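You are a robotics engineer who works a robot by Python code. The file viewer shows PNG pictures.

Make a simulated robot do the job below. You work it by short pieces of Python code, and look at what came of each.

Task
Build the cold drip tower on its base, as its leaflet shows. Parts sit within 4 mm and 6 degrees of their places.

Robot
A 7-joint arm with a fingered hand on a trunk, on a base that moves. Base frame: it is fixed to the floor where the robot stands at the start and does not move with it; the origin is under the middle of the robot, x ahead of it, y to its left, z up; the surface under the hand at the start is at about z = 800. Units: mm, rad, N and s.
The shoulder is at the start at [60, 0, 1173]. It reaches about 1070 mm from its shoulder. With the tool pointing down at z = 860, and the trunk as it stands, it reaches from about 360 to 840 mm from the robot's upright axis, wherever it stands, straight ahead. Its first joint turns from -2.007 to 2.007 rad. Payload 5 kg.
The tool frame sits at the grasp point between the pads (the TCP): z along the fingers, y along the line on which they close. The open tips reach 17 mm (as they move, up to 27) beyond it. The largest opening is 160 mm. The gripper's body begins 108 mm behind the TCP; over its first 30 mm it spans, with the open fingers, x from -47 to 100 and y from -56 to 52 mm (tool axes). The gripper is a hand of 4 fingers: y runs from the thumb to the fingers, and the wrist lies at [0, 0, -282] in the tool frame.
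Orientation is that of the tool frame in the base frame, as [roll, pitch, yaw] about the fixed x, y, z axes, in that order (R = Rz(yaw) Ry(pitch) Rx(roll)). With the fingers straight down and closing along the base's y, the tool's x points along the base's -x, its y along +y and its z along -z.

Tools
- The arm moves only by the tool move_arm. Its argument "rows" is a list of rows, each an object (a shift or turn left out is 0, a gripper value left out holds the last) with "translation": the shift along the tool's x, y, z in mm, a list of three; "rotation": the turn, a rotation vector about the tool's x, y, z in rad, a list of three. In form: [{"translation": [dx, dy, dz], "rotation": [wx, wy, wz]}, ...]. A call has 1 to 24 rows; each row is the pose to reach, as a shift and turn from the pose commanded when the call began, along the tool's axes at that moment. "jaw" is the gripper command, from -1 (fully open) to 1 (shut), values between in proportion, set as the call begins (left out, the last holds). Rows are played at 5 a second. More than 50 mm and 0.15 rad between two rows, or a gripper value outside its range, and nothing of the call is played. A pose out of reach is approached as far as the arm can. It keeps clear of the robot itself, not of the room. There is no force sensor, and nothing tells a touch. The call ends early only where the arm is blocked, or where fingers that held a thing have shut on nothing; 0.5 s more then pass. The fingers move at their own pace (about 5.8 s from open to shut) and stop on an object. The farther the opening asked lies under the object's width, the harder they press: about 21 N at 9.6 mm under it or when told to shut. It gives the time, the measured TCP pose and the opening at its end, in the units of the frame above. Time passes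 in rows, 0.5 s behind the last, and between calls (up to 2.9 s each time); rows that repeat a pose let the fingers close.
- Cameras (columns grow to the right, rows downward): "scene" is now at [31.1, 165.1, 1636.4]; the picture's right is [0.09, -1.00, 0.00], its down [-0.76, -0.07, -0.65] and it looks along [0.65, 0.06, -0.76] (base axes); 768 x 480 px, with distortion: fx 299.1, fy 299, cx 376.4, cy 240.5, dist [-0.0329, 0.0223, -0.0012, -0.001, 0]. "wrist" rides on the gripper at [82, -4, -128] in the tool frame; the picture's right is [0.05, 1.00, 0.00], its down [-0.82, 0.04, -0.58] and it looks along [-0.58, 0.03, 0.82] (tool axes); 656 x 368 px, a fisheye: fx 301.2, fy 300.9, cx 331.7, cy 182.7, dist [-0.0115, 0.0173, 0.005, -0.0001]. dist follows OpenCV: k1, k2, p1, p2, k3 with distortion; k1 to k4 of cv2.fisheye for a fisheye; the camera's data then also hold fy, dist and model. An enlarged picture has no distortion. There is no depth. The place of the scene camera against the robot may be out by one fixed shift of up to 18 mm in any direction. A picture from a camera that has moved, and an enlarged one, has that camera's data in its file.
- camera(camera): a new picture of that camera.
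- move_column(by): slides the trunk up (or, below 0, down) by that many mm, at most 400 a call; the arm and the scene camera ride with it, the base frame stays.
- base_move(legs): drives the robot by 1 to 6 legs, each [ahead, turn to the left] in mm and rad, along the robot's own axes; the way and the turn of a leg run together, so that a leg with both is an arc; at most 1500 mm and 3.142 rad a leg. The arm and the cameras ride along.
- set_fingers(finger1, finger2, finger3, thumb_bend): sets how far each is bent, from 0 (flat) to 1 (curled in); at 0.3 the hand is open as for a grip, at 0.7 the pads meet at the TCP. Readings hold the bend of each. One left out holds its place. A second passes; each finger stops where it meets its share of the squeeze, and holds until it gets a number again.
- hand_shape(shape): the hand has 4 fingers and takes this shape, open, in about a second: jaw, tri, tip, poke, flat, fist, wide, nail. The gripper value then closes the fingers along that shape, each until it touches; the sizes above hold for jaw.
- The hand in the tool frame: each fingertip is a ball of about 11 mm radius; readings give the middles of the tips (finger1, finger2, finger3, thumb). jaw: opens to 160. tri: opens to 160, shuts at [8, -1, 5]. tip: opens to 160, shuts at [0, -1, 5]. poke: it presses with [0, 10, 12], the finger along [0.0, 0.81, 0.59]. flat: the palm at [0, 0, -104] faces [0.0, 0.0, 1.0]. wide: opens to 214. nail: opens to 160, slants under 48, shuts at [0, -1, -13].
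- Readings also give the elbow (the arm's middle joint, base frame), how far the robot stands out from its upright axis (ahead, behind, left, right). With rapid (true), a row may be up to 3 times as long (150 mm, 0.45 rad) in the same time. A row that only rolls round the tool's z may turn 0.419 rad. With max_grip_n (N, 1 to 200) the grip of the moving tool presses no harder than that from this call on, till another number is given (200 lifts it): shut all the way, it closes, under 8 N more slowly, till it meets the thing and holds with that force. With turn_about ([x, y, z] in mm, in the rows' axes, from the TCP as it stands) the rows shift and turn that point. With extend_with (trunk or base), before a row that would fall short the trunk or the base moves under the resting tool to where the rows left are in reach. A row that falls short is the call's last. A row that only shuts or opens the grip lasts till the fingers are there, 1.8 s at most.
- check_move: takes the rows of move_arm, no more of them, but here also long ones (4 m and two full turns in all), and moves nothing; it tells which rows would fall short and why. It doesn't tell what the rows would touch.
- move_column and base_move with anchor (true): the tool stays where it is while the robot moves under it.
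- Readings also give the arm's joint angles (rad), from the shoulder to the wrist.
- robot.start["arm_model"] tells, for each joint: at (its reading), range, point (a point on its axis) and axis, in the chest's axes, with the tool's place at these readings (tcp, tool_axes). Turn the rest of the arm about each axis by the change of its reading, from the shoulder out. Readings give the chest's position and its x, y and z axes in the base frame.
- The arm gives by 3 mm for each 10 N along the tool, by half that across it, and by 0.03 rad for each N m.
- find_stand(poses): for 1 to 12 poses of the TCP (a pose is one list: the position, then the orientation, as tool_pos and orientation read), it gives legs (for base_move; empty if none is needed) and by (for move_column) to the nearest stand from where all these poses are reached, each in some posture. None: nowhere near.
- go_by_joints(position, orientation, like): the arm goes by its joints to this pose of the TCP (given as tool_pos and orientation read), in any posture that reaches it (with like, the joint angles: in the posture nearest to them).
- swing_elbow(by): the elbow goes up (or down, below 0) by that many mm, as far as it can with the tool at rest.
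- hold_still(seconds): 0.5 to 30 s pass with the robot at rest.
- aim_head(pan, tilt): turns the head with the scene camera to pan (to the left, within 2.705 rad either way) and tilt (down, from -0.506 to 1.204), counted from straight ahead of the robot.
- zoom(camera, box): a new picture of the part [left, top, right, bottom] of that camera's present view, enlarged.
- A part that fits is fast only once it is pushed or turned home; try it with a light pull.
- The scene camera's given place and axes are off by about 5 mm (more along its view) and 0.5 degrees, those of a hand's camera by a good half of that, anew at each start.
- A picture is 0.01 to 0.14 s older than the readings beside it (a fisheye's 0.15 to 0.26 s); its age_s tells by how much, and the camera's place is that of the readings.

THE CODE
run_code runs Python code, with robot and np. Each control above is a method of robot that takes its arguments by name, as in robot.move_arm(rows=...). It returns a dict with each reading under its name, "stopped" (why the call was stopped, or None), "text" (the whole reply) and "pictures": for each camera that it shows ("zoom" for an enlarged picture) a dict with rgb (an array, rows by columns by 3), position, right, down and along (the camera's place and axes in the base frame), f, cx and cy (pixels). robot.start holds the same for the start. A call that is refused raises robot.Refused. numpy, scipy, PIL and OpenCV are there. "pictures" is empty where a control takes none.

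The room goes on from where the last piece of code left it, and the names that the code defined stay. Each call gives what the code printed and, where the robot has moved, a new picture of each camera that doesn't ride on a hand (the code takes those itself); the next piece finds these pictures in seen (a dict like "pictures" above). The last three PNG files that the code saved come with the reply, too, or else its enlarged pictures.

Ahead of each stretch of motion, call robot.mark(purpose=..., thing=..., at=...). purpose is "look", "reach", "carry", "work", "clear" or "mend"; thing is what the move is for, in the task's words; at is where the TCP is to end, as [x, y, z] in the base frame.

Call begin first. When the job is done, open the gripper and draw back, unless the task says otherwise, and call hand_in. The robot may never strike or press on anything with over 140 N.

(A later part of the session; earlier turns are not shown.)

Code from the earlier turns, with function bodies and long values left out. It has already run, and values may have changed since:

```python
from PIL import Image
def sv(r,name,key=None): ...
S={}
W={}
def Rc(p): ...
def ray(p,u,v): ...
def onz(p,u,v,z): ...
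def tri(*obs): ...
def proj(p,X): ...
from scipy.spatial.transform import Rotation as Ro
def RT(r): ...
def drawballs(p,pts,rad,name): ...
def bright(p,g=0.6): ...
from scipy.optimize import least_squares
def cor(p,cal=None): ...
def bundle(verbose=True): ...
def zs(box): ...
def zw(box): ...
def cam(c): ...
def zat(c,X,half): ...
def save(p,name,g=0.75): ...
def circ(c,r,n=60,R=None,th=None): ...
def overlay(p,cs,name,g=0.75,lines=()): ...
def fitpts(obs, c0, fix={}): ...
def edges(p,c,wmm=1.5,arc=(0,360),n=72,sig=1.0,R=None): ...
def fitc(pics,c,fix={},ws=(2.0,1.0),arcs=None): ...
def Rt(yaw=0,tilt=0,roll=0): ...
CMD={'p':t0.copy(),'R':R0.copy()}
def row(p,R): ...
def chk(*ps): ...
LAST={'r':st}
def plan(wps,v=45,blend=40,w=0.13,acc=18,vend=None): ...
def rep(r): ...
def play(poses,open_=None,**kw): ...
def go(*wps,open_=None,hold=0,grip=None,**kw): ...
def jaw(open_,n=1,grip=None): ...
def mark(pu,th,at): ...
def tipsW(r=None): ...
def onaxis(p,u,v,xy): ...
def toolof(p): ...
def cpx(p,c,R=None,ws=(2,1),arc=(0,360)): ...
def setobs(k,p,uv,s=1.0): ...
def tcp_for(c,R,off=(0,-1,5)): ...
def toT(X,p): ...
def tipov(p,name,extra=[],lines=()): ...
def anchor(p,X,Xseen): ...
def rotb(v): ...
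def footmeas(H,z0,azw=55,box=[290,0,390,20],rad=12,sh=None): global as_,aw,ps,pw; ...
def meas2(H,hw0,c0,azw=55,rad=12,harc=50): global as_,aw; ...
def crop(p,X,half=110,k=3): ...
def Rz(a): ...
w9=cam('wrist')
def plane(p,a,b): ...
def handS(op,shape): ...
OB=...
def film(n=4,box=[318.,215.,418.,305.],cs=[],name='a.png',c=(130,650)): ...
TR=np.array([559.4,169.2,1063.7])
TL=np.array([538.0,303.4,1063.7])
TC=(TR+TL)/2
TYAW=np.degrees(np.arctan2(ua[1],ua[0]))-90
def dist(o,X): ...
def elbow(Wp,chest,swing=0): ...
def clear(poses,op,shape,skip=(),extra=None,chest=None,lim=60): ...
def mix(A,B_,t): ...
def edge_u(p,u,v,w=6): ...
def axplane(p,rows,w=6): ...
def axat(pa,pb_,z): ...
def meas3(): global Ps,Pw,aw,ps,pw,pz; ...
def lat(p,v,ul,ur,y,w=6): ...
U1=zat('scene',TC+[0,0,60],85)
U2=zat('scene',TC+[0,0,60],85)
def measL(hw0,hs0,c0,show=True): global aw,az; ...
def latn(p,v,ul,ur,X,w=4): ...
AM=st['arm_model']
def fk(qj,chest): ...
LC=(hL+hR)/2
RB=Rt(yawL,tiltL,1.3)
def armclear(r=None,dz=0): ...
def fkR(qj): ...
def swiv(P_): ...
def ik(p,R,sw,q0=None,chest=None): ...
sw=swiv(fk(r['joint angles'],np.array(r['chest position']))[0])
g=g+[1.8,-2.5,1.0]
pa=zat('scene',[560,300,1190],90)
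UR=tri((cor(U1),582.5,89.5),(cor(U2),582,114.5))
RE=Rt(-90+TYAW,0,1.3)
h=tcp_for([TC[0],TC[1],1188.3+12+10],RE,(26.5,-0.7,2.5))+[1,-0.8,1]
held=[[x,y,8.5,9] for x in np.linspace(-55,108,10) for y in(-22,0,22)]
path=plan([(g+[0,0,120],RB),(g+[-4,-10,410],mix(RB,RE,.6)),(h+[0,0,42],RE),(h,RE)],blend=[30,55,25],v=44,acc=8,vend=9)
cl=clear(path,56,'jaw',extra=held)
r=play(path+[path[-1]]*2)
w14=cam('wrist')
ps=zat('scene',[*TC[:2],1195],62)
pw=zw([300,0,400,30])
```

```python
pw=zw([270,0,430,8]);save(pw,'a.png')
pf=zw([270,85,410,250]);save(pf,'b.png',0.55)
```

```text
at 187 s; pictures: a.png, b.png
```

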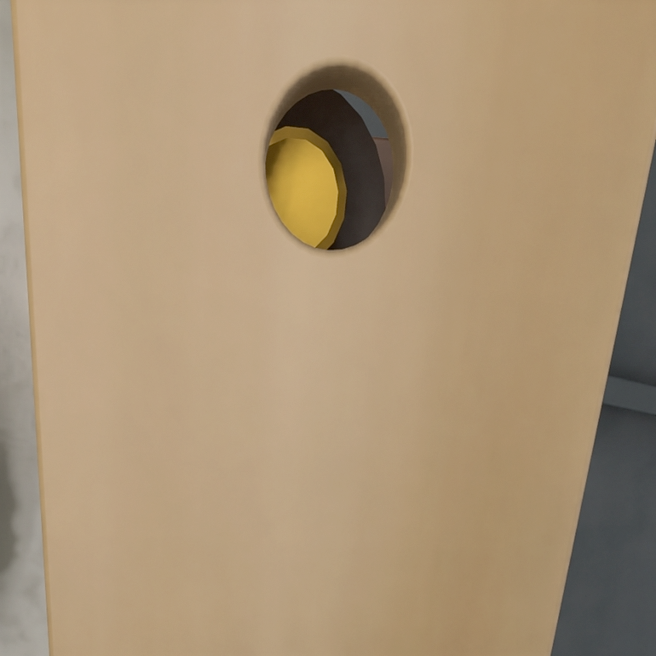

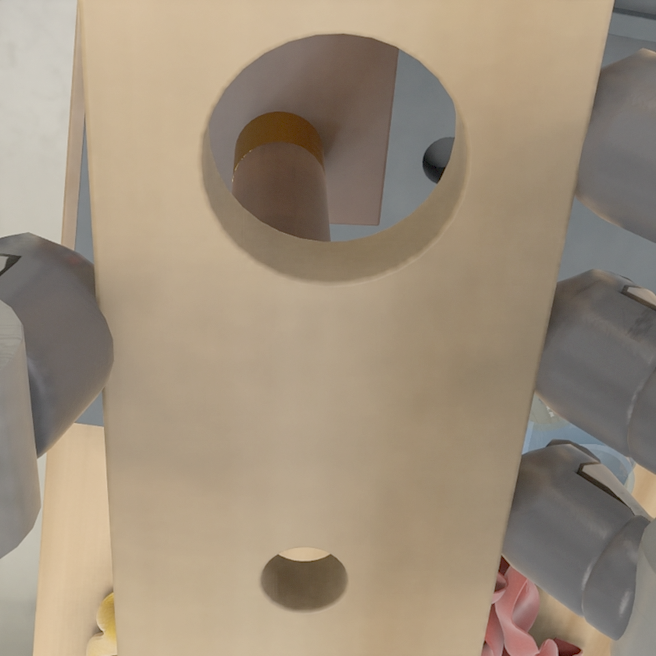

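```python
def boardfit(obs,x0):
    # x: centre(3), yaw, slope ; obs: list of (pic, pts, along, radius)
    def f(x):
        R=Rz(x[3])@rotb([x[4],0,0]);out=[]
        for p,P_,s,rad in obs:
            c=x[:3]+R[:,1]*s;q=cor(p)
            for u,v in P_:
                o,d=ray(q,u,v);X=o+d*((c-o)@R[:,2])/(d@R[:,2]);out.append(np.linalg.norm(X-c)-(rad if rad>10 else x[5]))
        return np.array(out)
    s=least_squares(f,x0,loss='cauchy',f_scale=.2);x=s.x;R=Rz(x[3])@rotb([x[4],0,0]);return x,x[:3]+68*R[:,1],x[:3]-68*R[:,1],np.median(abs(s.fun))
zt=1207.5
hn=fitc([pw],[*onz(cor(pw),337,160,zt),6.8],fix={2:zt},ws=(.8,.5));hc=fitc([pf],[*onz(cor(pf),333,168,zt),15.8],fix={2:zt},ws=(1.2,.6));hf=fitc([pf],[*onz(cor(pf),304,580,zt),6.8],fix={2:zt},ws=(.8,.5));print(hn,hc,hf)
x,bl,br,e=boardfit([(pw,edges(pw,hn[0],.4,n=36),68,6.8),(pf,edges(pf,hc[0],.4,n=36),0,15.9),(pf,edges(pf,hf[0],.4,n=36),-68,6.8)],[*hc[0][:3],9,0,6.8]);print(x,x[4]*1000,bl,br,e)
pin=fitpts([(pw,[(272,130),(288,126),(306,128),(323,139),(338,161),(346,190),(344,218),(334,243)])],[536,303,1187,6],{2:1187.3,3:6});print('pin',pin,'offset',bl-pin[0][:3])
ft=fitpts([(pf,[(234,150),(245,124),(278,111),(310,122),(323,150)])],[559,169,1048,12],{2:1048,3:12});print('right foot',ft,'offset',br-ft[0][:3])
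for z in (1206,1208):
    sl=fitc([ps],[*onz(cor(ps),109,216,z),6.7],fix={2:z},ws=(1,.6));sr=fitc([ps],[*onz(cor(ps),642,181,z),6.7],fix={2:z},ws=(1,.6));print('scene',z,sl[0][:2]-[538.03,303.33],sr[0][:2]-[559.2,169.67])
print('posts in this scene picture',latn(ps,350,88,177,TL),latn(ps,330,593,681,TR))
overlay(pw,[hn[0],pin[0]],'a.png')
```

```text
(array([ 537.41,  304.34, 1207.5 ,    6.65]), 0.05) (array([ 548.66,  236.73, 1207.5 ,   16.06]), 0.05) (array([ 560.04,  168.1 , 1207.5 ,    6.88]), 0.08)
[ 548.49  237.24 1208.52    9.35   -0.02    6.68] -16.363470164070705 [ 537.44  304.33 1207.4 ] [ 559.54  170.16 1209.63] 0.055890001384204524
pin (array([ 534.7 ,  302.33, 1187.3 ,    6.  ]), 0.05) offset [ 2.74  2.   20.1 ]
right foot (array([ 555.74,  169.05, 1048.  ,   12.  ]), 0.03) offset [  3.79   1.11 161.63]
scene 1206 [3.27 2.54] [5.96 1.44]
scene 1208 [1.65 2.13] [4.26 1.45]
posts in this scene picture [  -0.      0.01 1154.02] [   0.      0.39 1150.57]
at 187 s; pictures: a.png
```

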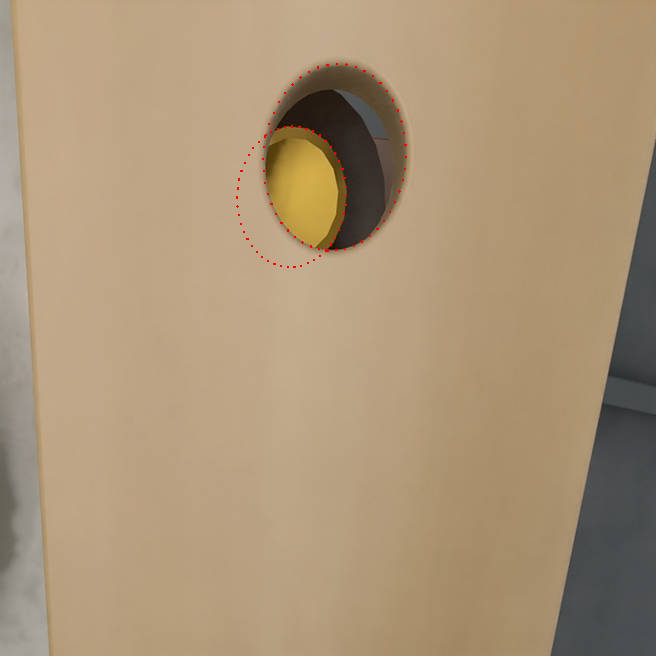

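```python
bc=CMD['p']+CMD['R']@np.array([26.5,-0.7,2.5])
dR=rotb([0.014,0.002,-0.006])
r=go((bc+[-3.1,-1.75,-4.0]+dR@(CMD['p']-bc),dR@CMD['R']),v=3,acc=3,hold=2)
pw=zw([270,0,430,8]);pf=zw([270,85,410,250]);ps=zat('scene',[*TC[:2],1195],62)
save(pw,'a.png');save(pf,'b.png',0.55);save(ps,'c.png')
```

```text
t 187.8 stop None pos [ 551.6  210.  1207.5] err [ 0.34  2.38 -1.94] rot(mrad) [-3.45  1.77  4.1 ] grip 54.0 elbow [236.8, 97.2, 1707.5] chest 1373.0
  tips [[30.0, 37.7, 5.8], [0.3, 38.0, 6.5], [-29.6, 38.3, 6.2], [-0.3, -38.9, 4.1]] [0.56, 0.56, 0.56, 0.57]
at 188 s; pictures: scene, a.png, b.png, c.png
```

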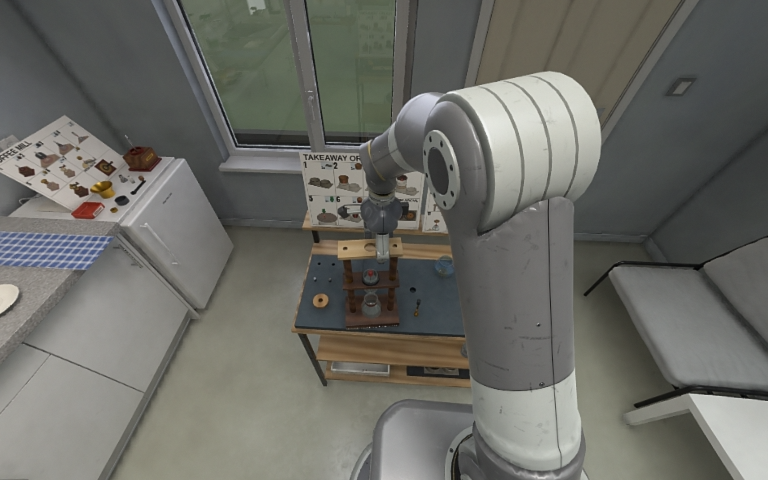

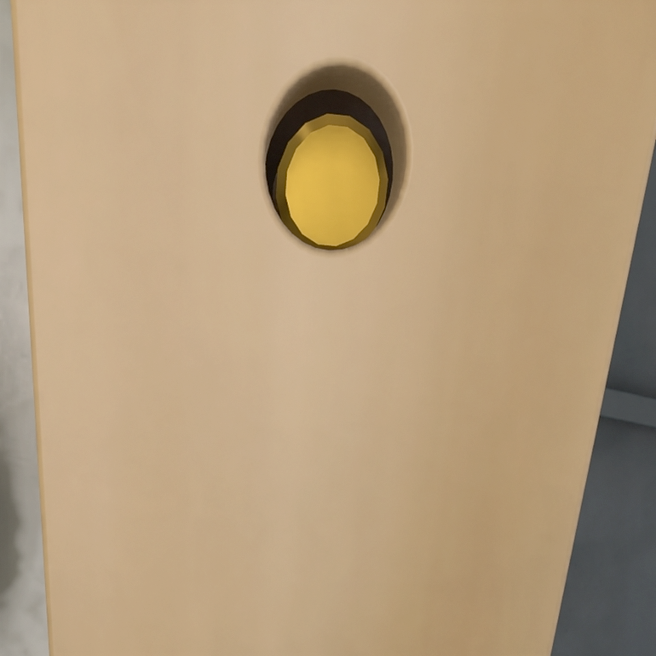

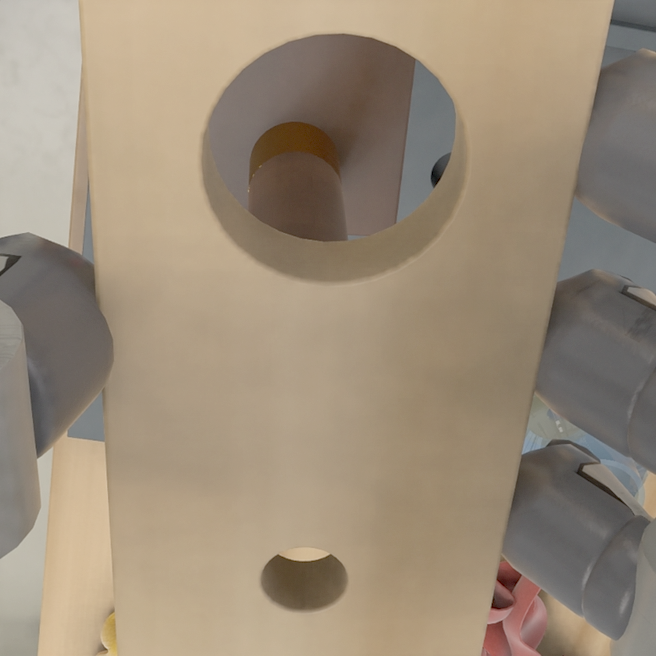

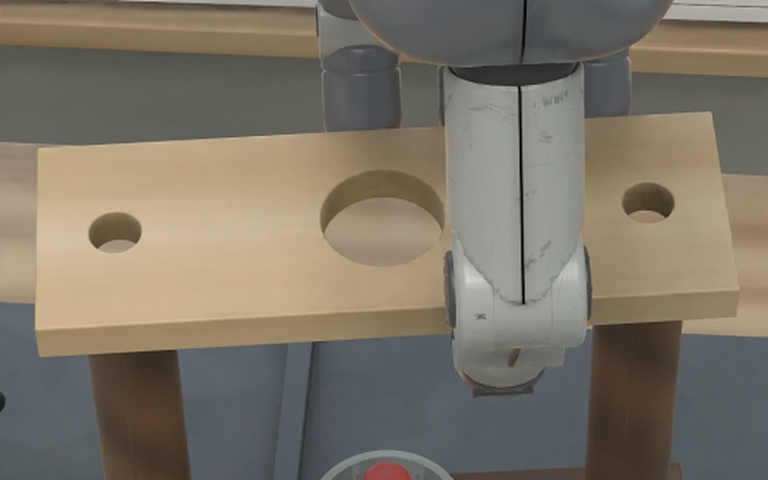

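```python
zt=1204.5
hn=fitc([pw],[*onz(cor(pw),337,160,zt),6.8],fix={2:zt},ws=(.8,.5));hc=fitc([pf],[*onz(cor(pf),333,168,zt),15.8],fix={2:zt},ws=(1.2,.6));hf=fitc([pf],[*onz(cor(pf),304,580,zt),6.8],fix={2:zt},ws=(.8,.5))
x,bl,br,e=boardfit([(pw,edges(pw,hn[0],.4,n=36),68,6.8),(pf,edges(pf,hc[0],.4,n=36),0,15.9),(pf,edges(pf,hf[0],.4,n=36),-68,6.8)],[*hc[0][:3],9,0,6.8]);print(x,x[4]*1000,bl,br,e)
pin=fitc([pw],[*onz(cor(pw),332,187,1188.3),5],fix={2:1188.3},ws=(.4,));print('pin',pin,'offset',bl-pin[0][:3])
ft=fitpts([(pf,[(250,161),(261,135),(294,122),(327,133),(340,161)])],[559,169,1048,12],{2:1048,3:12});print('right foot',ft,'offset',br-ft[0][:3])
for z in (1203,1204,1205):
    sl=fitc([ps],[*onz(cor(ps),115,232,z),6.7],fix={2:z},ws=(1,.6));sr=fitc([ps],[*onz(cor(ps),648,203,z),6.7],fix={2:z},ws=(1,.6));print('scene',z,sl[0][:2]-[538.03,303.33],sr[0][:2]-[559.2,169.67])
```

```text
[ 545.16  235.01 1206.62    9.27   -0.      6.66] -0.13453032306008508 [ 534.2   302.12 1206.61] [ 556.11  167.89 1206.63] 0.0506177186145047
pin (array([ 535.34,  302.13, 1188.3 ,    5.03]), 0.02) offset [-1.14 -0.01 18.31]
right foot (array([ 556.64,  168.34, 1048.  ,   12.  ]), 0.08) offset [ -0.53  -0.44 158.63]
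scene 1203 [0.45 0.91] [ 1.31 -0.46]
scene 1204 [-0.35  0.7 ] [ 0.47 -0.45]
scene 1205 [-1.15  0.5 ] [-0.37 -0.44]
at 188 s; pictures: none, as the robot has not moved
```

```python
h2=CMD['p']+[0.8,0.1,0];R1=CMD['R']
r=play([(h2+[0,0,-d],R1) for d in (0.7,2.5,4.5,6.5,8.5,9)])
pw=zw([270,0,430,8]);ps=zat('scene',[*TC[:2],1195],62)
save(pw,'a.png');overlay(ps,[[538.03,303.33,1196,6.7],[559.2,169.67,1196,6.7]],'c.png')
```

```text
t 189.5 stop None pos [ 551.6  209.7 1198.9] err [-0.46  1.98 -1.54] rot(mrad) [-3.45  1.77  4.1 ] grip 54.0 elbow [239.7, 96.0, 1708.3] chest 1373.0
  tips [[30.0, 37.7, 5.8], [0.3, 38.0, 6.5], [-29.6, 38.3, 6.2], [-0.3, -38.9, 4.1]] [0.56, 0.56, 0.56, 0.57]
at 189 s; pictures: scene, a.png, c.png
```

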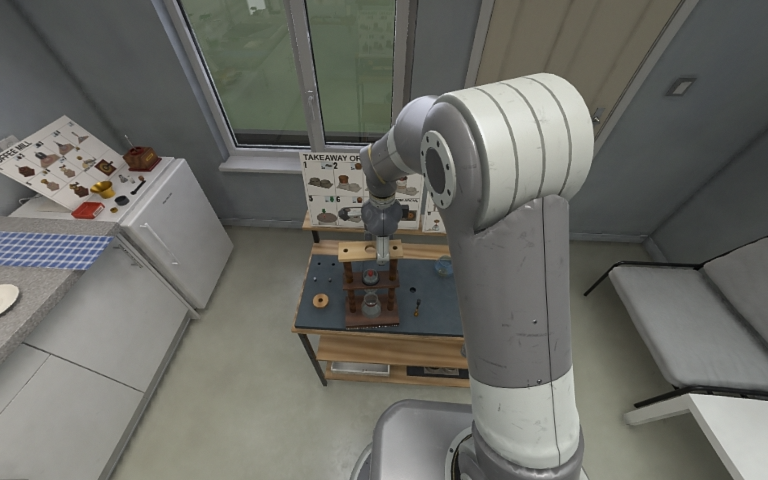

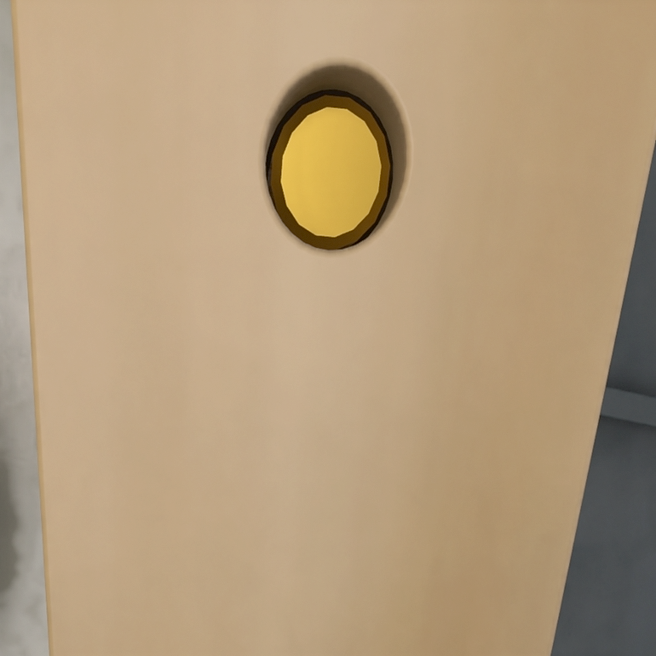

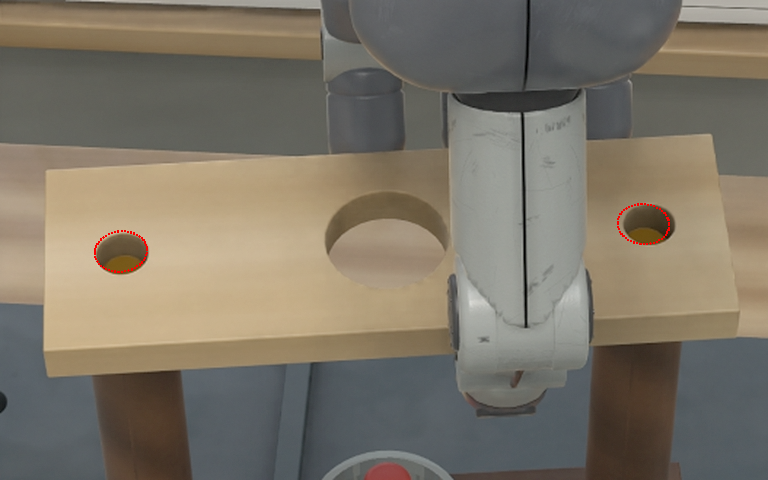

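```python
h2=h2+[0,0.6,0]
r=play([(h2+[0,0,-d],R1) for d in (11,14,17,19,20.3,20.6)])
ps=zat('scene',[*TC[:2],1195],62);overlay(ps,[[538.03,303.33,1184.3,6.7],[559.2,169.4,1184.3,6.7],[538.03,303.33,1188.3,5],[559.2,169.4,1188.3,5]],'c.png')
sil=[(S['bulb'],[(217,262),(230,195),(262,145),(547,252),(535,205),(530,315),(480,375),(420,399),(250,335),(290,372)]),(W['bulb'],[(340,132),(250,155),(196,200),(145,305),(440,155),(520,220),(557,315),(535,410),(470,475)]),(W['b1'],[(380,263),(300,280),(250,330),(236,380),(460,285),(520,345),(548,440),(530,515),(470,562)])]
def f(x):
    out=[]
    for p,P_ in sil:
        for uv in P_:
            o,d=ray(cor(p),*uv);s=np.array([x[3],x[3],x[4]]);o2=(o-x[:3])/s;d2=d/s;d2/=np.linalg.norm(d2);out.append((np.linalg.norm(o2-(o2@d2)*d2)-1)*x[3])
    return out
s=least_squares(f,[753,-36,862,44,38]);BU=s.x;print(BU,np.abs(s.fun).max())
print('rim',fitc([S['bulb'],W['bulb'],W['b1']],[753,-36.5,903.5,27.5],ws=(1,.6)))
print('hole',tri((cor(S['bulb']),356,331),(cor(W['bulb']),397,237),(cor(W['b1']),435,398)))
```

```text
t 190.8 stop None pos [ 551.6  208.7 1187.7] err [-0.46  0.38 -1.14] rot(mrad) [-3.45  1.77  4.1 ] grip 54.0 elbow [245.6, 100.1, 1699.1] chest 1373.0
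  tips [[30.0, 37.7, 5.8], [0.3, 38.0, 6.5], [-29.6, 38.3, 6.2], [-0.3, -38.9, 4.1]] [0.56, 0.56, 0.56, 0.57]
[753.3  -36.52 860.37  42.74  36.05] 1.3232201751755197
rim (array([753.26, -36.86, 903.78,  27.58]), 0.12)
hole (array([752.86, -36.64, 827.71]), np.float64(0.5))
at 191 s; pictures: scene, c.png
```

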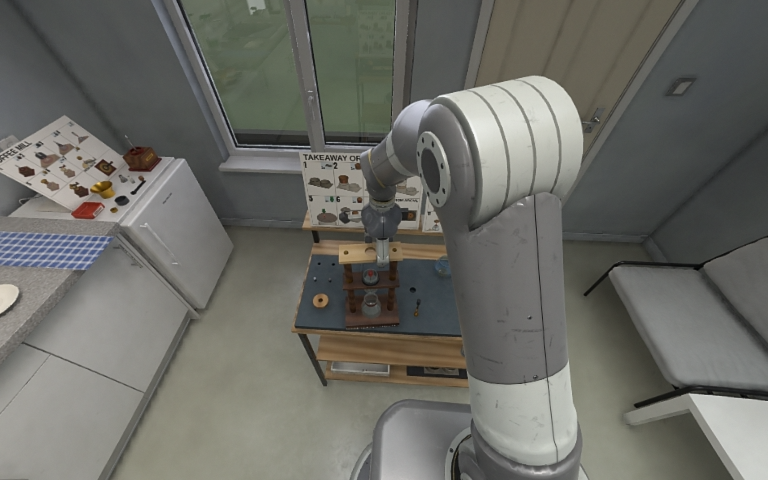

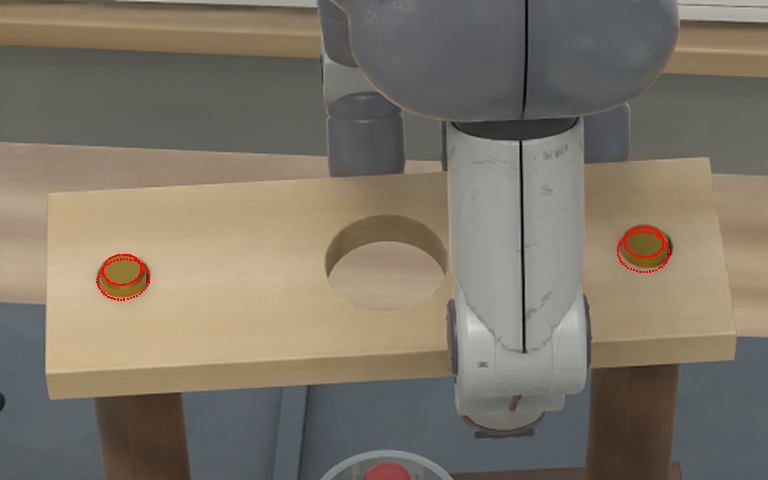

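```python
r=play([(h2+[0,0,-21.4],R1)])
mark('clear','light shelf',CMD['p']+[0,0,60])
r=jaw(72)
r=robot.hand_shape(shape='tip');rep(r)
OB['top']=('r',[*TC[:2],1178.3],[30,88,6],TYAW)
RU=Rt(-3,4,1.0)
g=tcp_for([753.2,-36.7,860],RU,(0,-1.5,5))
p0=CMD['p'].copy()
path=plan([(p0+[0,0,62],CMD['R']),([715,-30,1245],Rt(-10,4)),(g+[-8,0,200],RU),(g+[0,0,62],RU)],blend=[28,60,30],v=44,w=0.145,acc=12,vend=12)
cl=clear(path,150,'tip');print(len(path),cl,clear([(g,RU)],106,'tip'))
assert all(v[0]>6 for v in cl.values())
mark('reach','bulb',g)
r=play(path+[path[-1]],open_=108)
pw=zat('wrist',[753,-36.7,870],62);print(toolof(pw)[1])
c=fitc([pw],[753.2,-36.8,903.8,27.6],fix={3:27.6},ws=(2,1,.6));print(c,c[0][:3]-toolof(pw)[1],np.array([753.2,-36.7,903.8])-CMD['p'])
tipov(pw,'a.png',[c[0]])
TOP=zat('scene',[*TC[:2],1185],62);overlay(TOP,[[538.03,303.33,1188.3,5],[559.2,169.4,1188.3,5]],'b.png')
```

```text
t 191.2 stop None pos [ 551.7  208.8 1187.4] err [-0.36  0.48 -0.64] rot(mrad) [-3.45  1.77  4.1 ] grip 54.0 elbow [245.6, 100.1, 1699.1] chest 1373.0
  tips [[30.0, 37.7, 5.8], [0.3, 38.0, 6.5], [-29.6, 38.3, 6.2], [-0.3, -38.9, 4.1]] [0.56, 0.56, 0.56, 0.57]
t 192.3 stop None pos [ 551.8  209.1 1187.2] err [-0.26  0.78 -0.84] rot(mrad) [-3.45  1.77  4.1 ] grip 71.0 elbow [245.6, 100.1, 1699.1] chest 1373.0
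  tips [[29.9, 45.6, 6.1], [0.8, 45.8, 6.2], [-29.7, 45.4, 5.9], [-0.1, -48.3, 3.8]] [0.52, 0.52, 0.52, 0.52]
t 193.2 stop None pos [ 551.8  209.1 1187.3] err [-0.26  0.78 -0.74] rot(mrad) [-3.45  1.77  4.1 ] grip 159.6 elbow [245.6, 100.1, 1699.1] chest 1373.0
  tips [[29.8, 118.2, -8.1], [0.1, 88.4, 6.9], [-30.0, 121.2, -10.5], [-0.2, -89.2, 5.5]] [0.07, 0.31, 0.05, 0.31]
21 {'ledge': (11, 20), 'leaf': (20, 20), 'arm:leaf': (47, 20), 'bulb': (33, 20), 'top': (43, 0)} {'ledge': (13, 0), 'leaf': (20, 0), 'arm:leaf': (47, 0), 'bulb': (4, 0)}
t 197.9 stop None pos [751.  -35.6 925.1] err [-1.92 -0.33 -1.91] rot(mrad) [ 3.38  4.64 -1.02] grip 108.2 elbow [434.6, -28.2, 1467.0] chest 1373.5
  tips [[29.9, 122.0, -11.7], [-0.8, 63.7, 7.5], [-29.7, 125.2, -14.7], [-0.4, -66.1, 4.1]] [0.03, 0.43, 0.01, 0.43]
[749.64 -33.95 924.42]
(array([752.1 , -36.23, 902.74,  27.6 ]), 0.03) [  2.46  -2.27 -21.68] [  0.28  -1.43 -23.21]
at 198 s; pictures: scene, a.png, b.png
```

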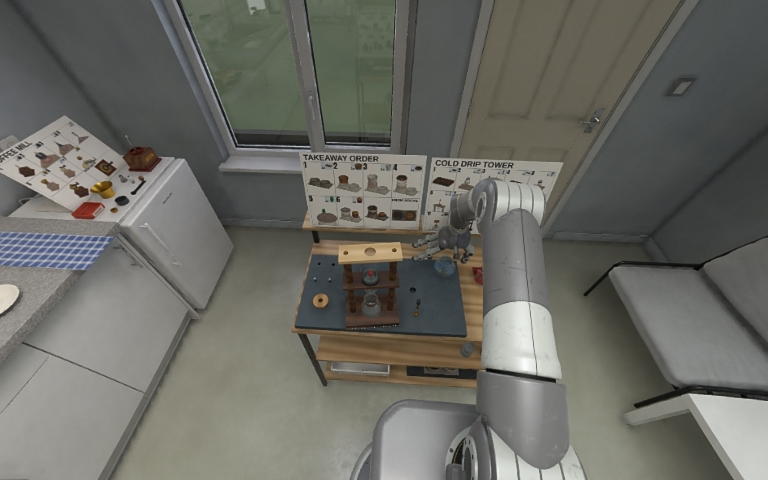

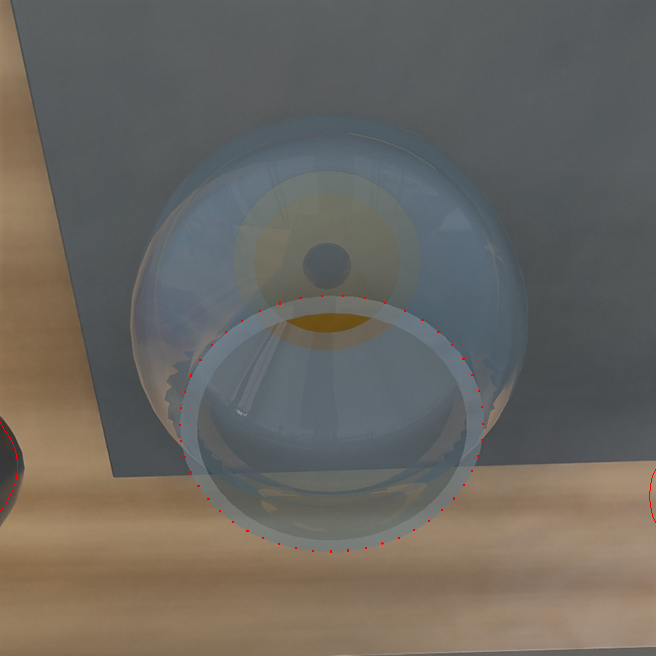

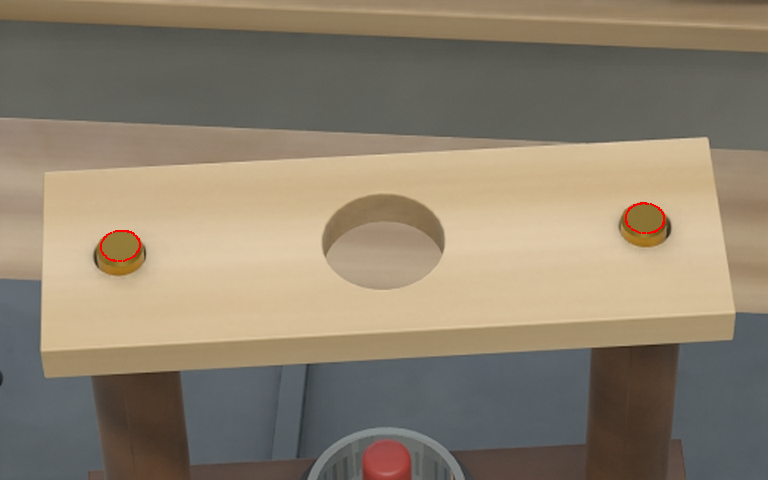

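```python
g=g+[1.8,-1.0,1.0]
r=go((g,None),open_=102,v=20,acc=10,vend=8)
r=jaw(76)
pw=zat('wrist',[753,-36.7,860],62);print(toolof(pw)[1]);tipov(pw,'a.png');BW0=pw
ps=zat('scene',[753,-36.7,865],75);tipov(ps,'b.png')
TH=fitc([TOP],[548.6,236.3,1184.3,16],fix={2:1184.3},ws=(1,.6));print(TH)
```

```text
t 199.2 stop None pos [755.4 -35.4 862.3] err [ 0.68  0.87 -3.71] rot(mrad) [ 3.38  4.64 -1.02] grip 100.8 elbow [446.4, -31.2, 1414.6] chest 1373.5
  tips [[30.0, 124.9, -15.1], [0.6, 60.9, 6.6], [-29.7, 125.2, -14.7], [0.2, -64.0, 4.0]] [0.01, 0.45, 0.01, 0.45]
t 200.3 stop None pos [755.1 -35.8 862.1] err [ 0.38  0.47 -3.91] rot(mrad) [ 1.28  2.75 -1.15] grip 76.4 elbow [446.4, -31.2, 1414.6] chest 1373.5
  tips [[29.8, 112.8, -5.6], [-1.0, 47.8, 5.5], [-29.9, 112.8, -6.0], [0.1, -51.7, 4.3]] [0.12, 0.51, 0.12, 0.5]
[753.88 -35.17 864.6 ]
(array([ 548.89,  236.62, 1184.3 ,   15.92]), 0.04)
at 200 s; pictures: scene, a.png, b.png
```

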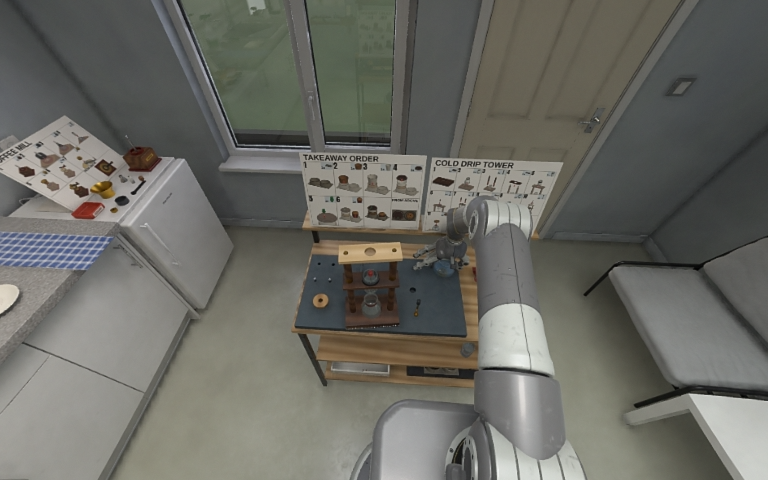

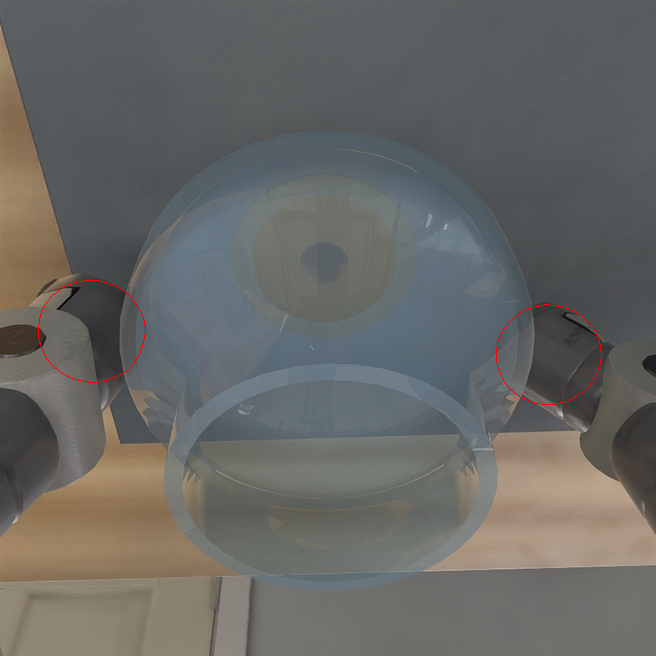

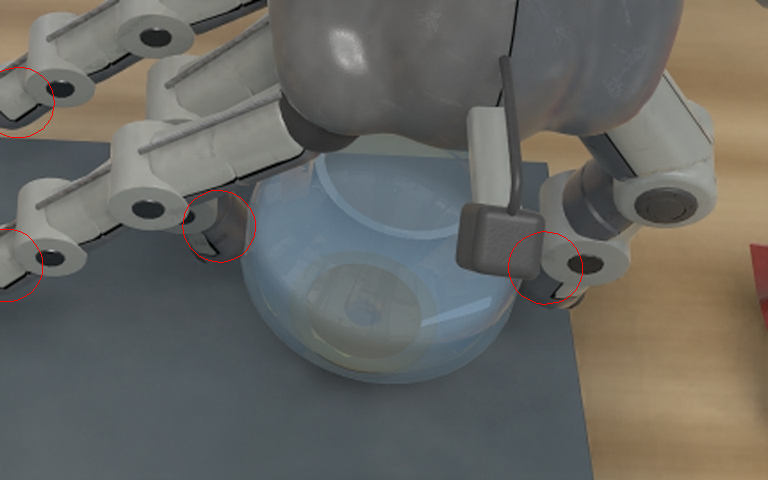

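```python
sil2=sil+[(BW0,[(120,335),(135,262),(190,185),(325,130),(460,183),(520,265),(534,340),(520,410),(135,402)])]
sil_=sil;sil=sil2[-1:];s=least_squares(lambda y:f([*y[:2],860,*y[2:]]),[753,-36,42,37]);print(s.x,np.abs(s.fun).max());sil=sil2;s=least_squares(f,BU);print(s.x,np.abs(s.fun).max());sil=sil_
print(fitc([BW0],[753.2,-36.8,903.8,27.6],fix={3:27.6},ws=(2,1,.6)))
R_,t_=toolof(BW0);print(np.array(r['fingertips'])@R_.T+t_)
a=zw([180,130,290,220]);b=zw([390,130,500,220]);Image.fromarray(np.hstack([bright(a,.6)['rgb'],bright(b,.6)['rgb']])).save('a.png')
im=Image.fromarray(bright(w9,.6)['rgb']).crop((350,210,490,350)).resize((700,700),Image.BICUBIC);im.save('b.png')
```

```text
[753.55 -36.34  42.93  42.  ] 0.4779383747716719
[752.94 -36.32 861.16  42.69  36.93] 1.3007563342193142
(array([752.48, -36.61, 904.83,  27.6 ]), 0.03)
[[729.57  78.94 870.25]
 [757.68  12.59 860.03]
 [789.04  75.82 874.54]
 [751.42 -86.73 859.38]]
at 200 s; pictures: a.png, b.png
```

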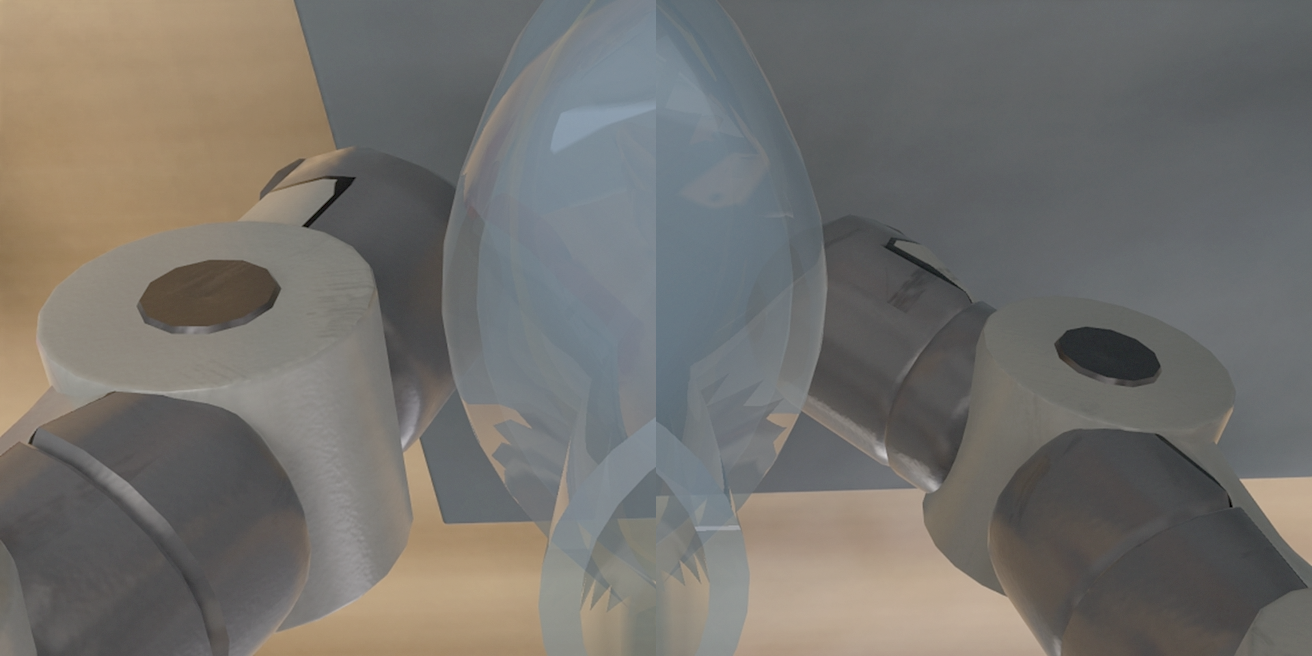

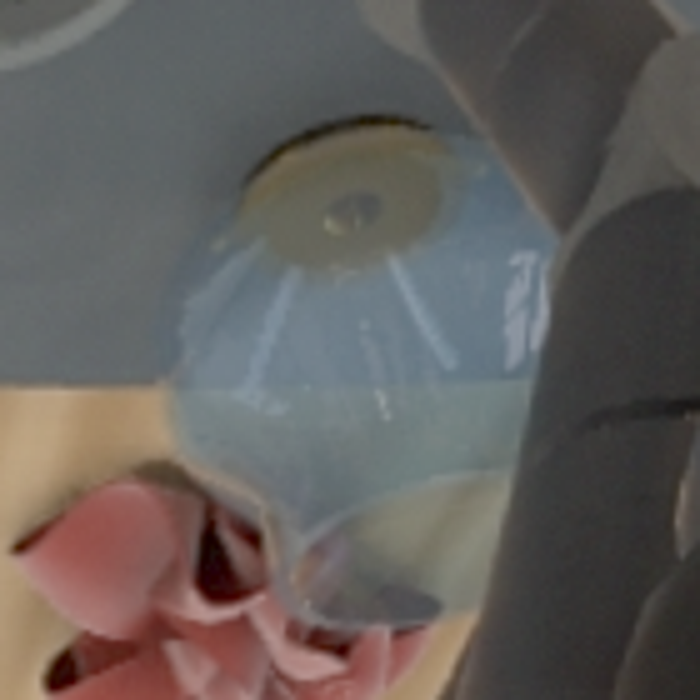

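```python
r=jaw(62,grip=15)
pw=zat('wrist',[753,-36.7,860],62);print(toolof(pw)[1]);tipov(pw,'a.png');BW1=pw
print(fitc([BW1],[753.2,-36.8,903.8,27.6],fix={3:27.6},ws=(2,1,.6)))
```

```text
t 200.9 stop None pos [754.2 -35.  863. ] err [-0.52  1.27 -3.01] rot(mrad) [ 1.28  2.75 -1.15] grip 76.5 elbow [446.4, -31.2, 1414.6] chest 1373.5
  tips [[30.3, 98.9, 3.0], [-1.0, 47.8, 5.5], [-29.8, 99.2, 3.5], [0.1, -51.7, 4.3]] [0.23, 0.51, 0.23, 0.51]
[753.88 -35.44 864.6 ]
(array([752.61, -35.91, 904.96,  27.6 ]), 0.04)
at 201 s; pictures: scene, a.png
```

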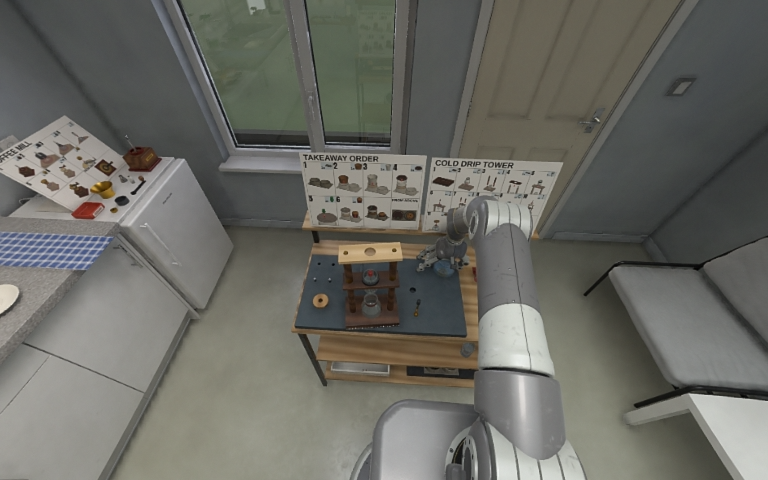

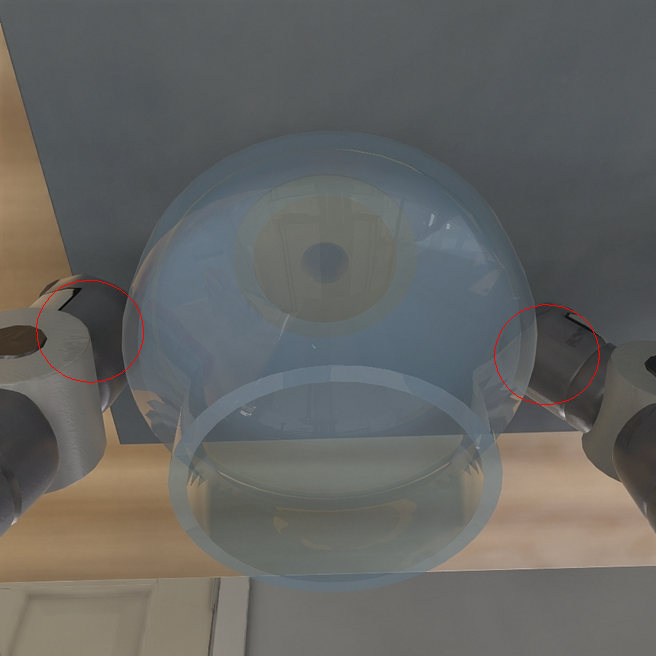

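```python
mark('carry','bulb',[549,237,1226])
r=go((g+[-3,0,55],None),v=16,acc=5,vend=12,hold=1)
pw=zat('wrist',[750,-36.7,914],62);print(toolof(pw)[1]);tipov(pw,'a.png');BW2=pw
c=fitc([BW2],[750.2,-36.8,959.8,27.6],fix={3:27.6},ws=(3,2,1,.6));print(c,toT(c[0][:3],pw))
ps=zat('scene',[751,-36.7,875],62);save(ps,'b.png');BS2=ps
```

```text
t 202.5 stop None pos [753.3 -33.4 918.1] err [ 1.58  2.87 -2.91] rot(mrad) [ 2.12 -0.3  -1.08] grip 92.3 elbow [438.4, -28.7, 1461.8] chest 1373.5
  tips [[29.2, 95.0, 3.8], [-1.0, 47.8, 5.5], [-29.9, 97.3, 4.2], [0.1, -51.7, 4.3]] [0.27, 0.51, 0.25, 0.45]
[752.   -33.59 918.06]
(array([756.29, -34.81, 954.66,  27.6 ]), 0.19) [ -6.8   -0.34 -36.24]
at 202 s; pictures: scene, a.png, b.png
```

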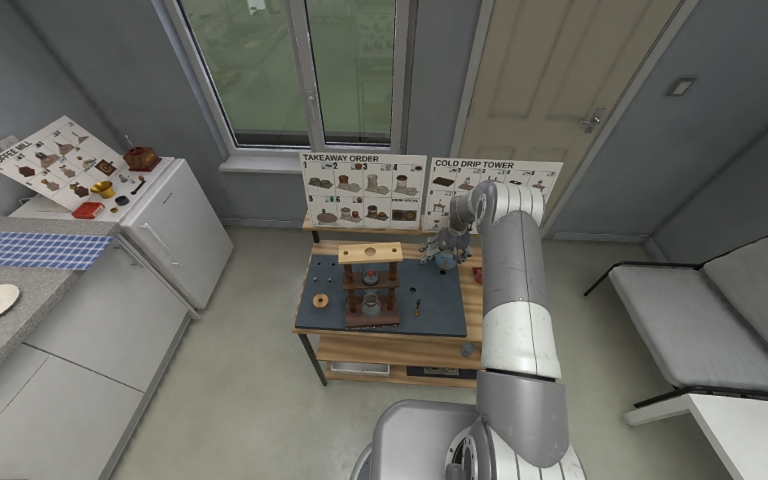

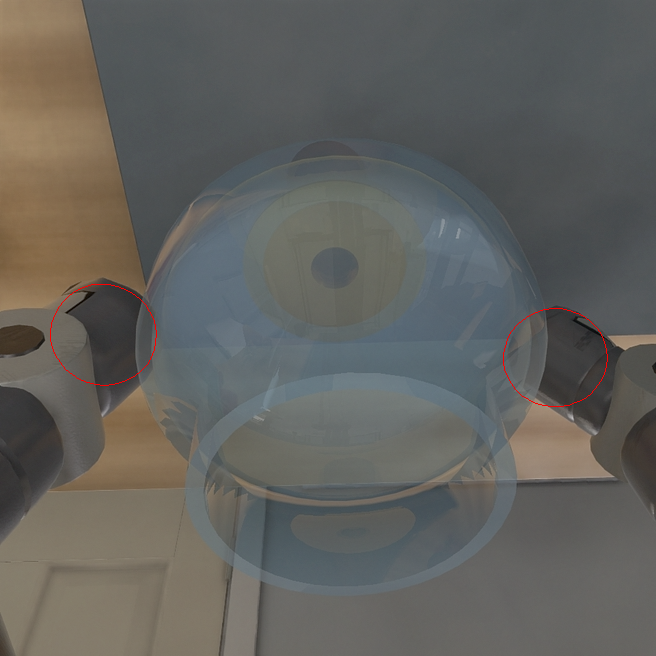

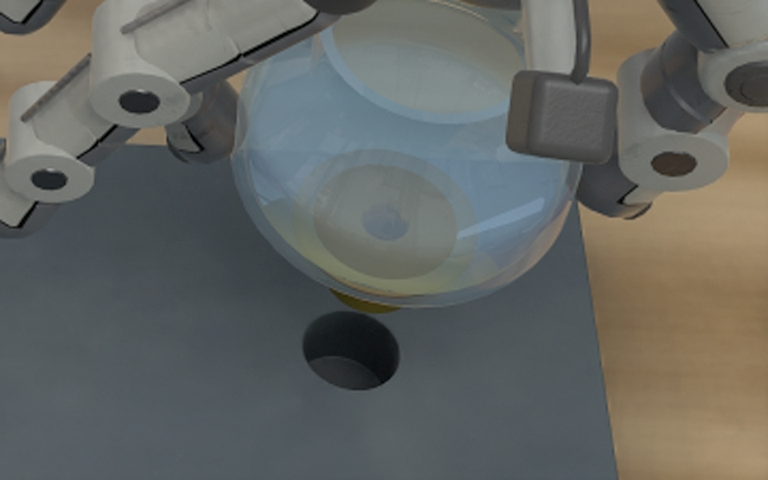

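```python
def axR(a,b): return rotb([-b,a,0])
def fitrev(obs,x0,ws=(1.5,.8,.5)):
    # obs: (pic,h,r,arc); x: origin(3), axis slopes(2)
    x=np.array(x0,float)
    for w in ws:
        R=axR(*x[3:]);D=[]
        for p,h_,r_,arc in obs:
            E=edges(p,[*(x[:3]+R[:,2]*h_),r_],w,arc=arc,R=R,n=48,sig=1.3);q=cor(p);rs=[ray(q,*e) for e in E]
            D.append((np.array([a[0] for a in rs]),np.array([a[1] for a in rs]),h_,r_))
        def f(x):
            n=axR(*x[3:])[:,2];out=[]
            for O,Dd,h_,r_ in D:
                c=x[:3]+n*h_;X=O+Dd*(((c-O)@n)/(Dd@n))[:,None];out.append(np.linalg.norm(X-c,axis=1)-r_)
            return np.concatenate(out)
        s=least_squares(f,x,loss='cauchy',f_scale=.15,x_scale=[1,1,1,.02,.02]);x=s.x
    return x,round(float(np.median(abs(s.fun))),2)
def revc(x,hr): R=axR(*x[3:]);return [[*(x[:3]+R[:,2]*h_),r_,R] for h_,r_ in hr]
B3=[S['bulb'],W['bulb'],W['b1']]
for c0 in ([753.1,-36.7,828,22],[753.1,-36.7,828,17.5],[753.1,-36.7,828,5.6]): print(fitc(B3,c0,ws=(1.5,.8)),fitc([BW0],c0,fix={0:752.5},ws=(1.5,.8)))
print('mat hole',fitc([BS2],[*onz(cor(BS2),351,350,824),12],fix={2:824}))
BH=[(80,27.6),(4,22.0),(4,17.3),(4,5.6)]
full=(0,360)
xb0,e0=fitrev([(BW0,*a,full) for a in BH],[752.5,-36.6,824.8,0,0]);print(xb0,xb0[3:]*57.3,e0)
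xb,e=fitrev([(BW2,*a,full) for a in BH],[751,-34.5,878.3,0.03,0.02],ws=(2.5,1.5,.8,.5));print(xb,xb[3:]*57.3,e,toT(xb[:3],BW2))
overlay(crop(BW2,xb[:3]+[0,0,45],250,1.5),revc(xb,BH),'a.png',1)
xs,e=fitrev([(BS2,80,27.6,(90,200))]+[(BS2,*a,full) for a in BH[1:]],[*onz(cor(BS2),385,221,882)[:2],878,*xb[3:]],ws=(1.5,.8,.5));print(xs,xs[3:]*57.3,e)
overlay(crop(BS2,xs[:3]+[0,0,10],200,2),revc(xs,BH+[(-20,11)]),'b.png',1)
```

```text
(array([753.63, -37.13, 827.08,  23.07]), 0.1) (array([752.5 , -36.51, 828.43,  23.06]), 0.04)
(array([753.62, -37.11, 827.11,  18.03]), 0.09) (array([752.5 , -36.51, 828.32,  18.03]), 0.04)
(array([753.65, -37.08, 827.03,   5.94]), 0.08) (array([752.5 , -36.51, 828.37,   5.96]), 0.06)
mat hole (array([752.71, -37.13, 824.  ,  12.6 ]), 0.04)
[752.81 -37.   824.73  -0.     0.  ] [-0.16  0.28] 0.09
[748.61 -34.75 882.17  -0.06   0.01] [-3.16  0.79] 0.13 [ 5.72 -1.97 35.56]
[744.91 -34.1  887.31  -0.06   0.01] [-3.49  0.66] 0.17
at 202 s; pictures: a.png, b.png
```

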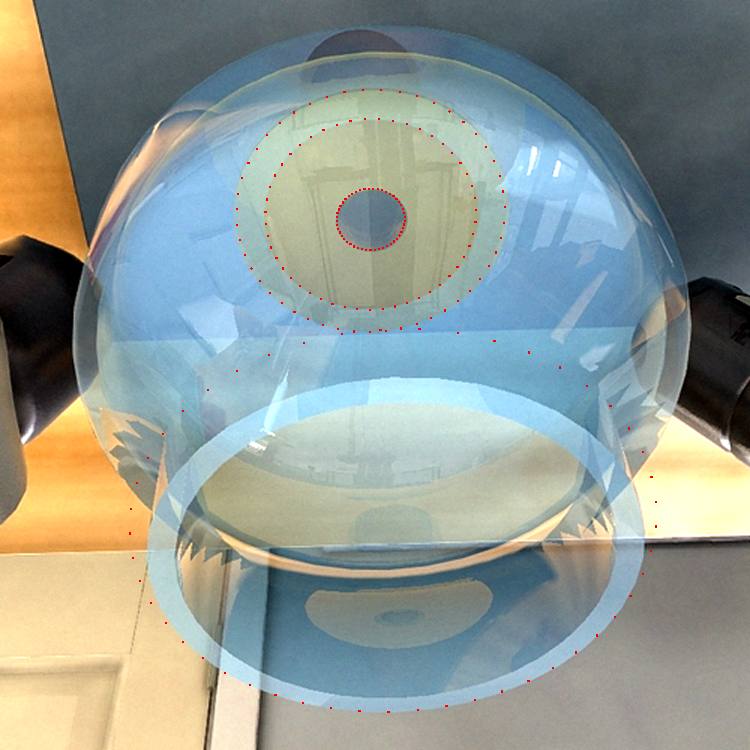

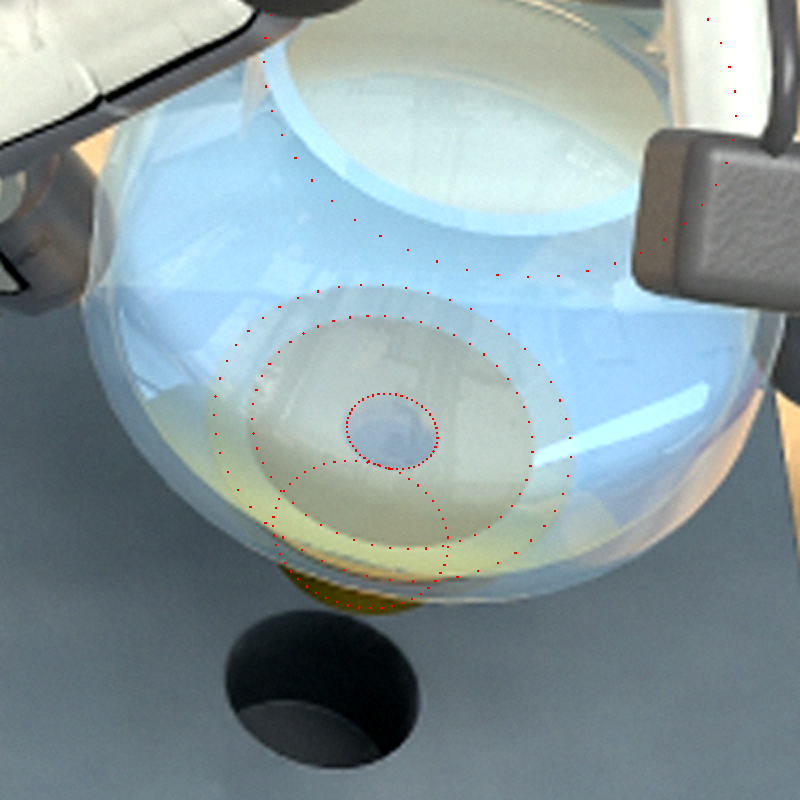

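```python
BH=[(79.8,27.6),(3.2,23.05),(3.2,18.03),(3.2,5.95)]
xb0,e0=fitrev([(BW0,*a,full) for a in BH],[752.5,-36.6,824.8,0,0]);print(xb0,xb0[3:]*57.3,e0,toT(xb0[:3],BW0))
xb,e=fitrev([(BW2,*a,full) for a in BH],[751,-34.7,876,0.05,0.015],ws=(2.5,1.5,.8,.5));print(xb,xb[3:]*57.3,e,toT(xb[:3],BW2))
overlay(crop(BW2,xb[:3]+[0,0,45],250,1.5),revc(xb,BH),'a.png',1)
xs,e=fitrev([(BS2,79.8,27.6,(90,200))]+[(BS2,*a,full) for a in BH[1:]],[*onz(cor(BS2),385,221,879)[:2],876,*xb[3:]],ws=(1.5,.8,.5));print(xs,xs[3:]*57.3,e)
overlay(crop(BS2,xs[:3]+[0,0,10],200,2),revc(xs,BH+[(-18,12)]),'b.png',1)
```

```text
[752.61 -36.51 824.99  -0.    -0.  ] [-0.07 -0.09] 0.05 [ 3.79 -2.1  39.41]
[750.54 -34.63 879.44   0.     0.02] [0.17 1.06] 0.05 [ 3.99 -1.8  38.41]
[754.23 -36.64 875.57  -0.     0.02] [-0.02  1.12] 0.07
at 202 s; pictures: a.png, b.png
```

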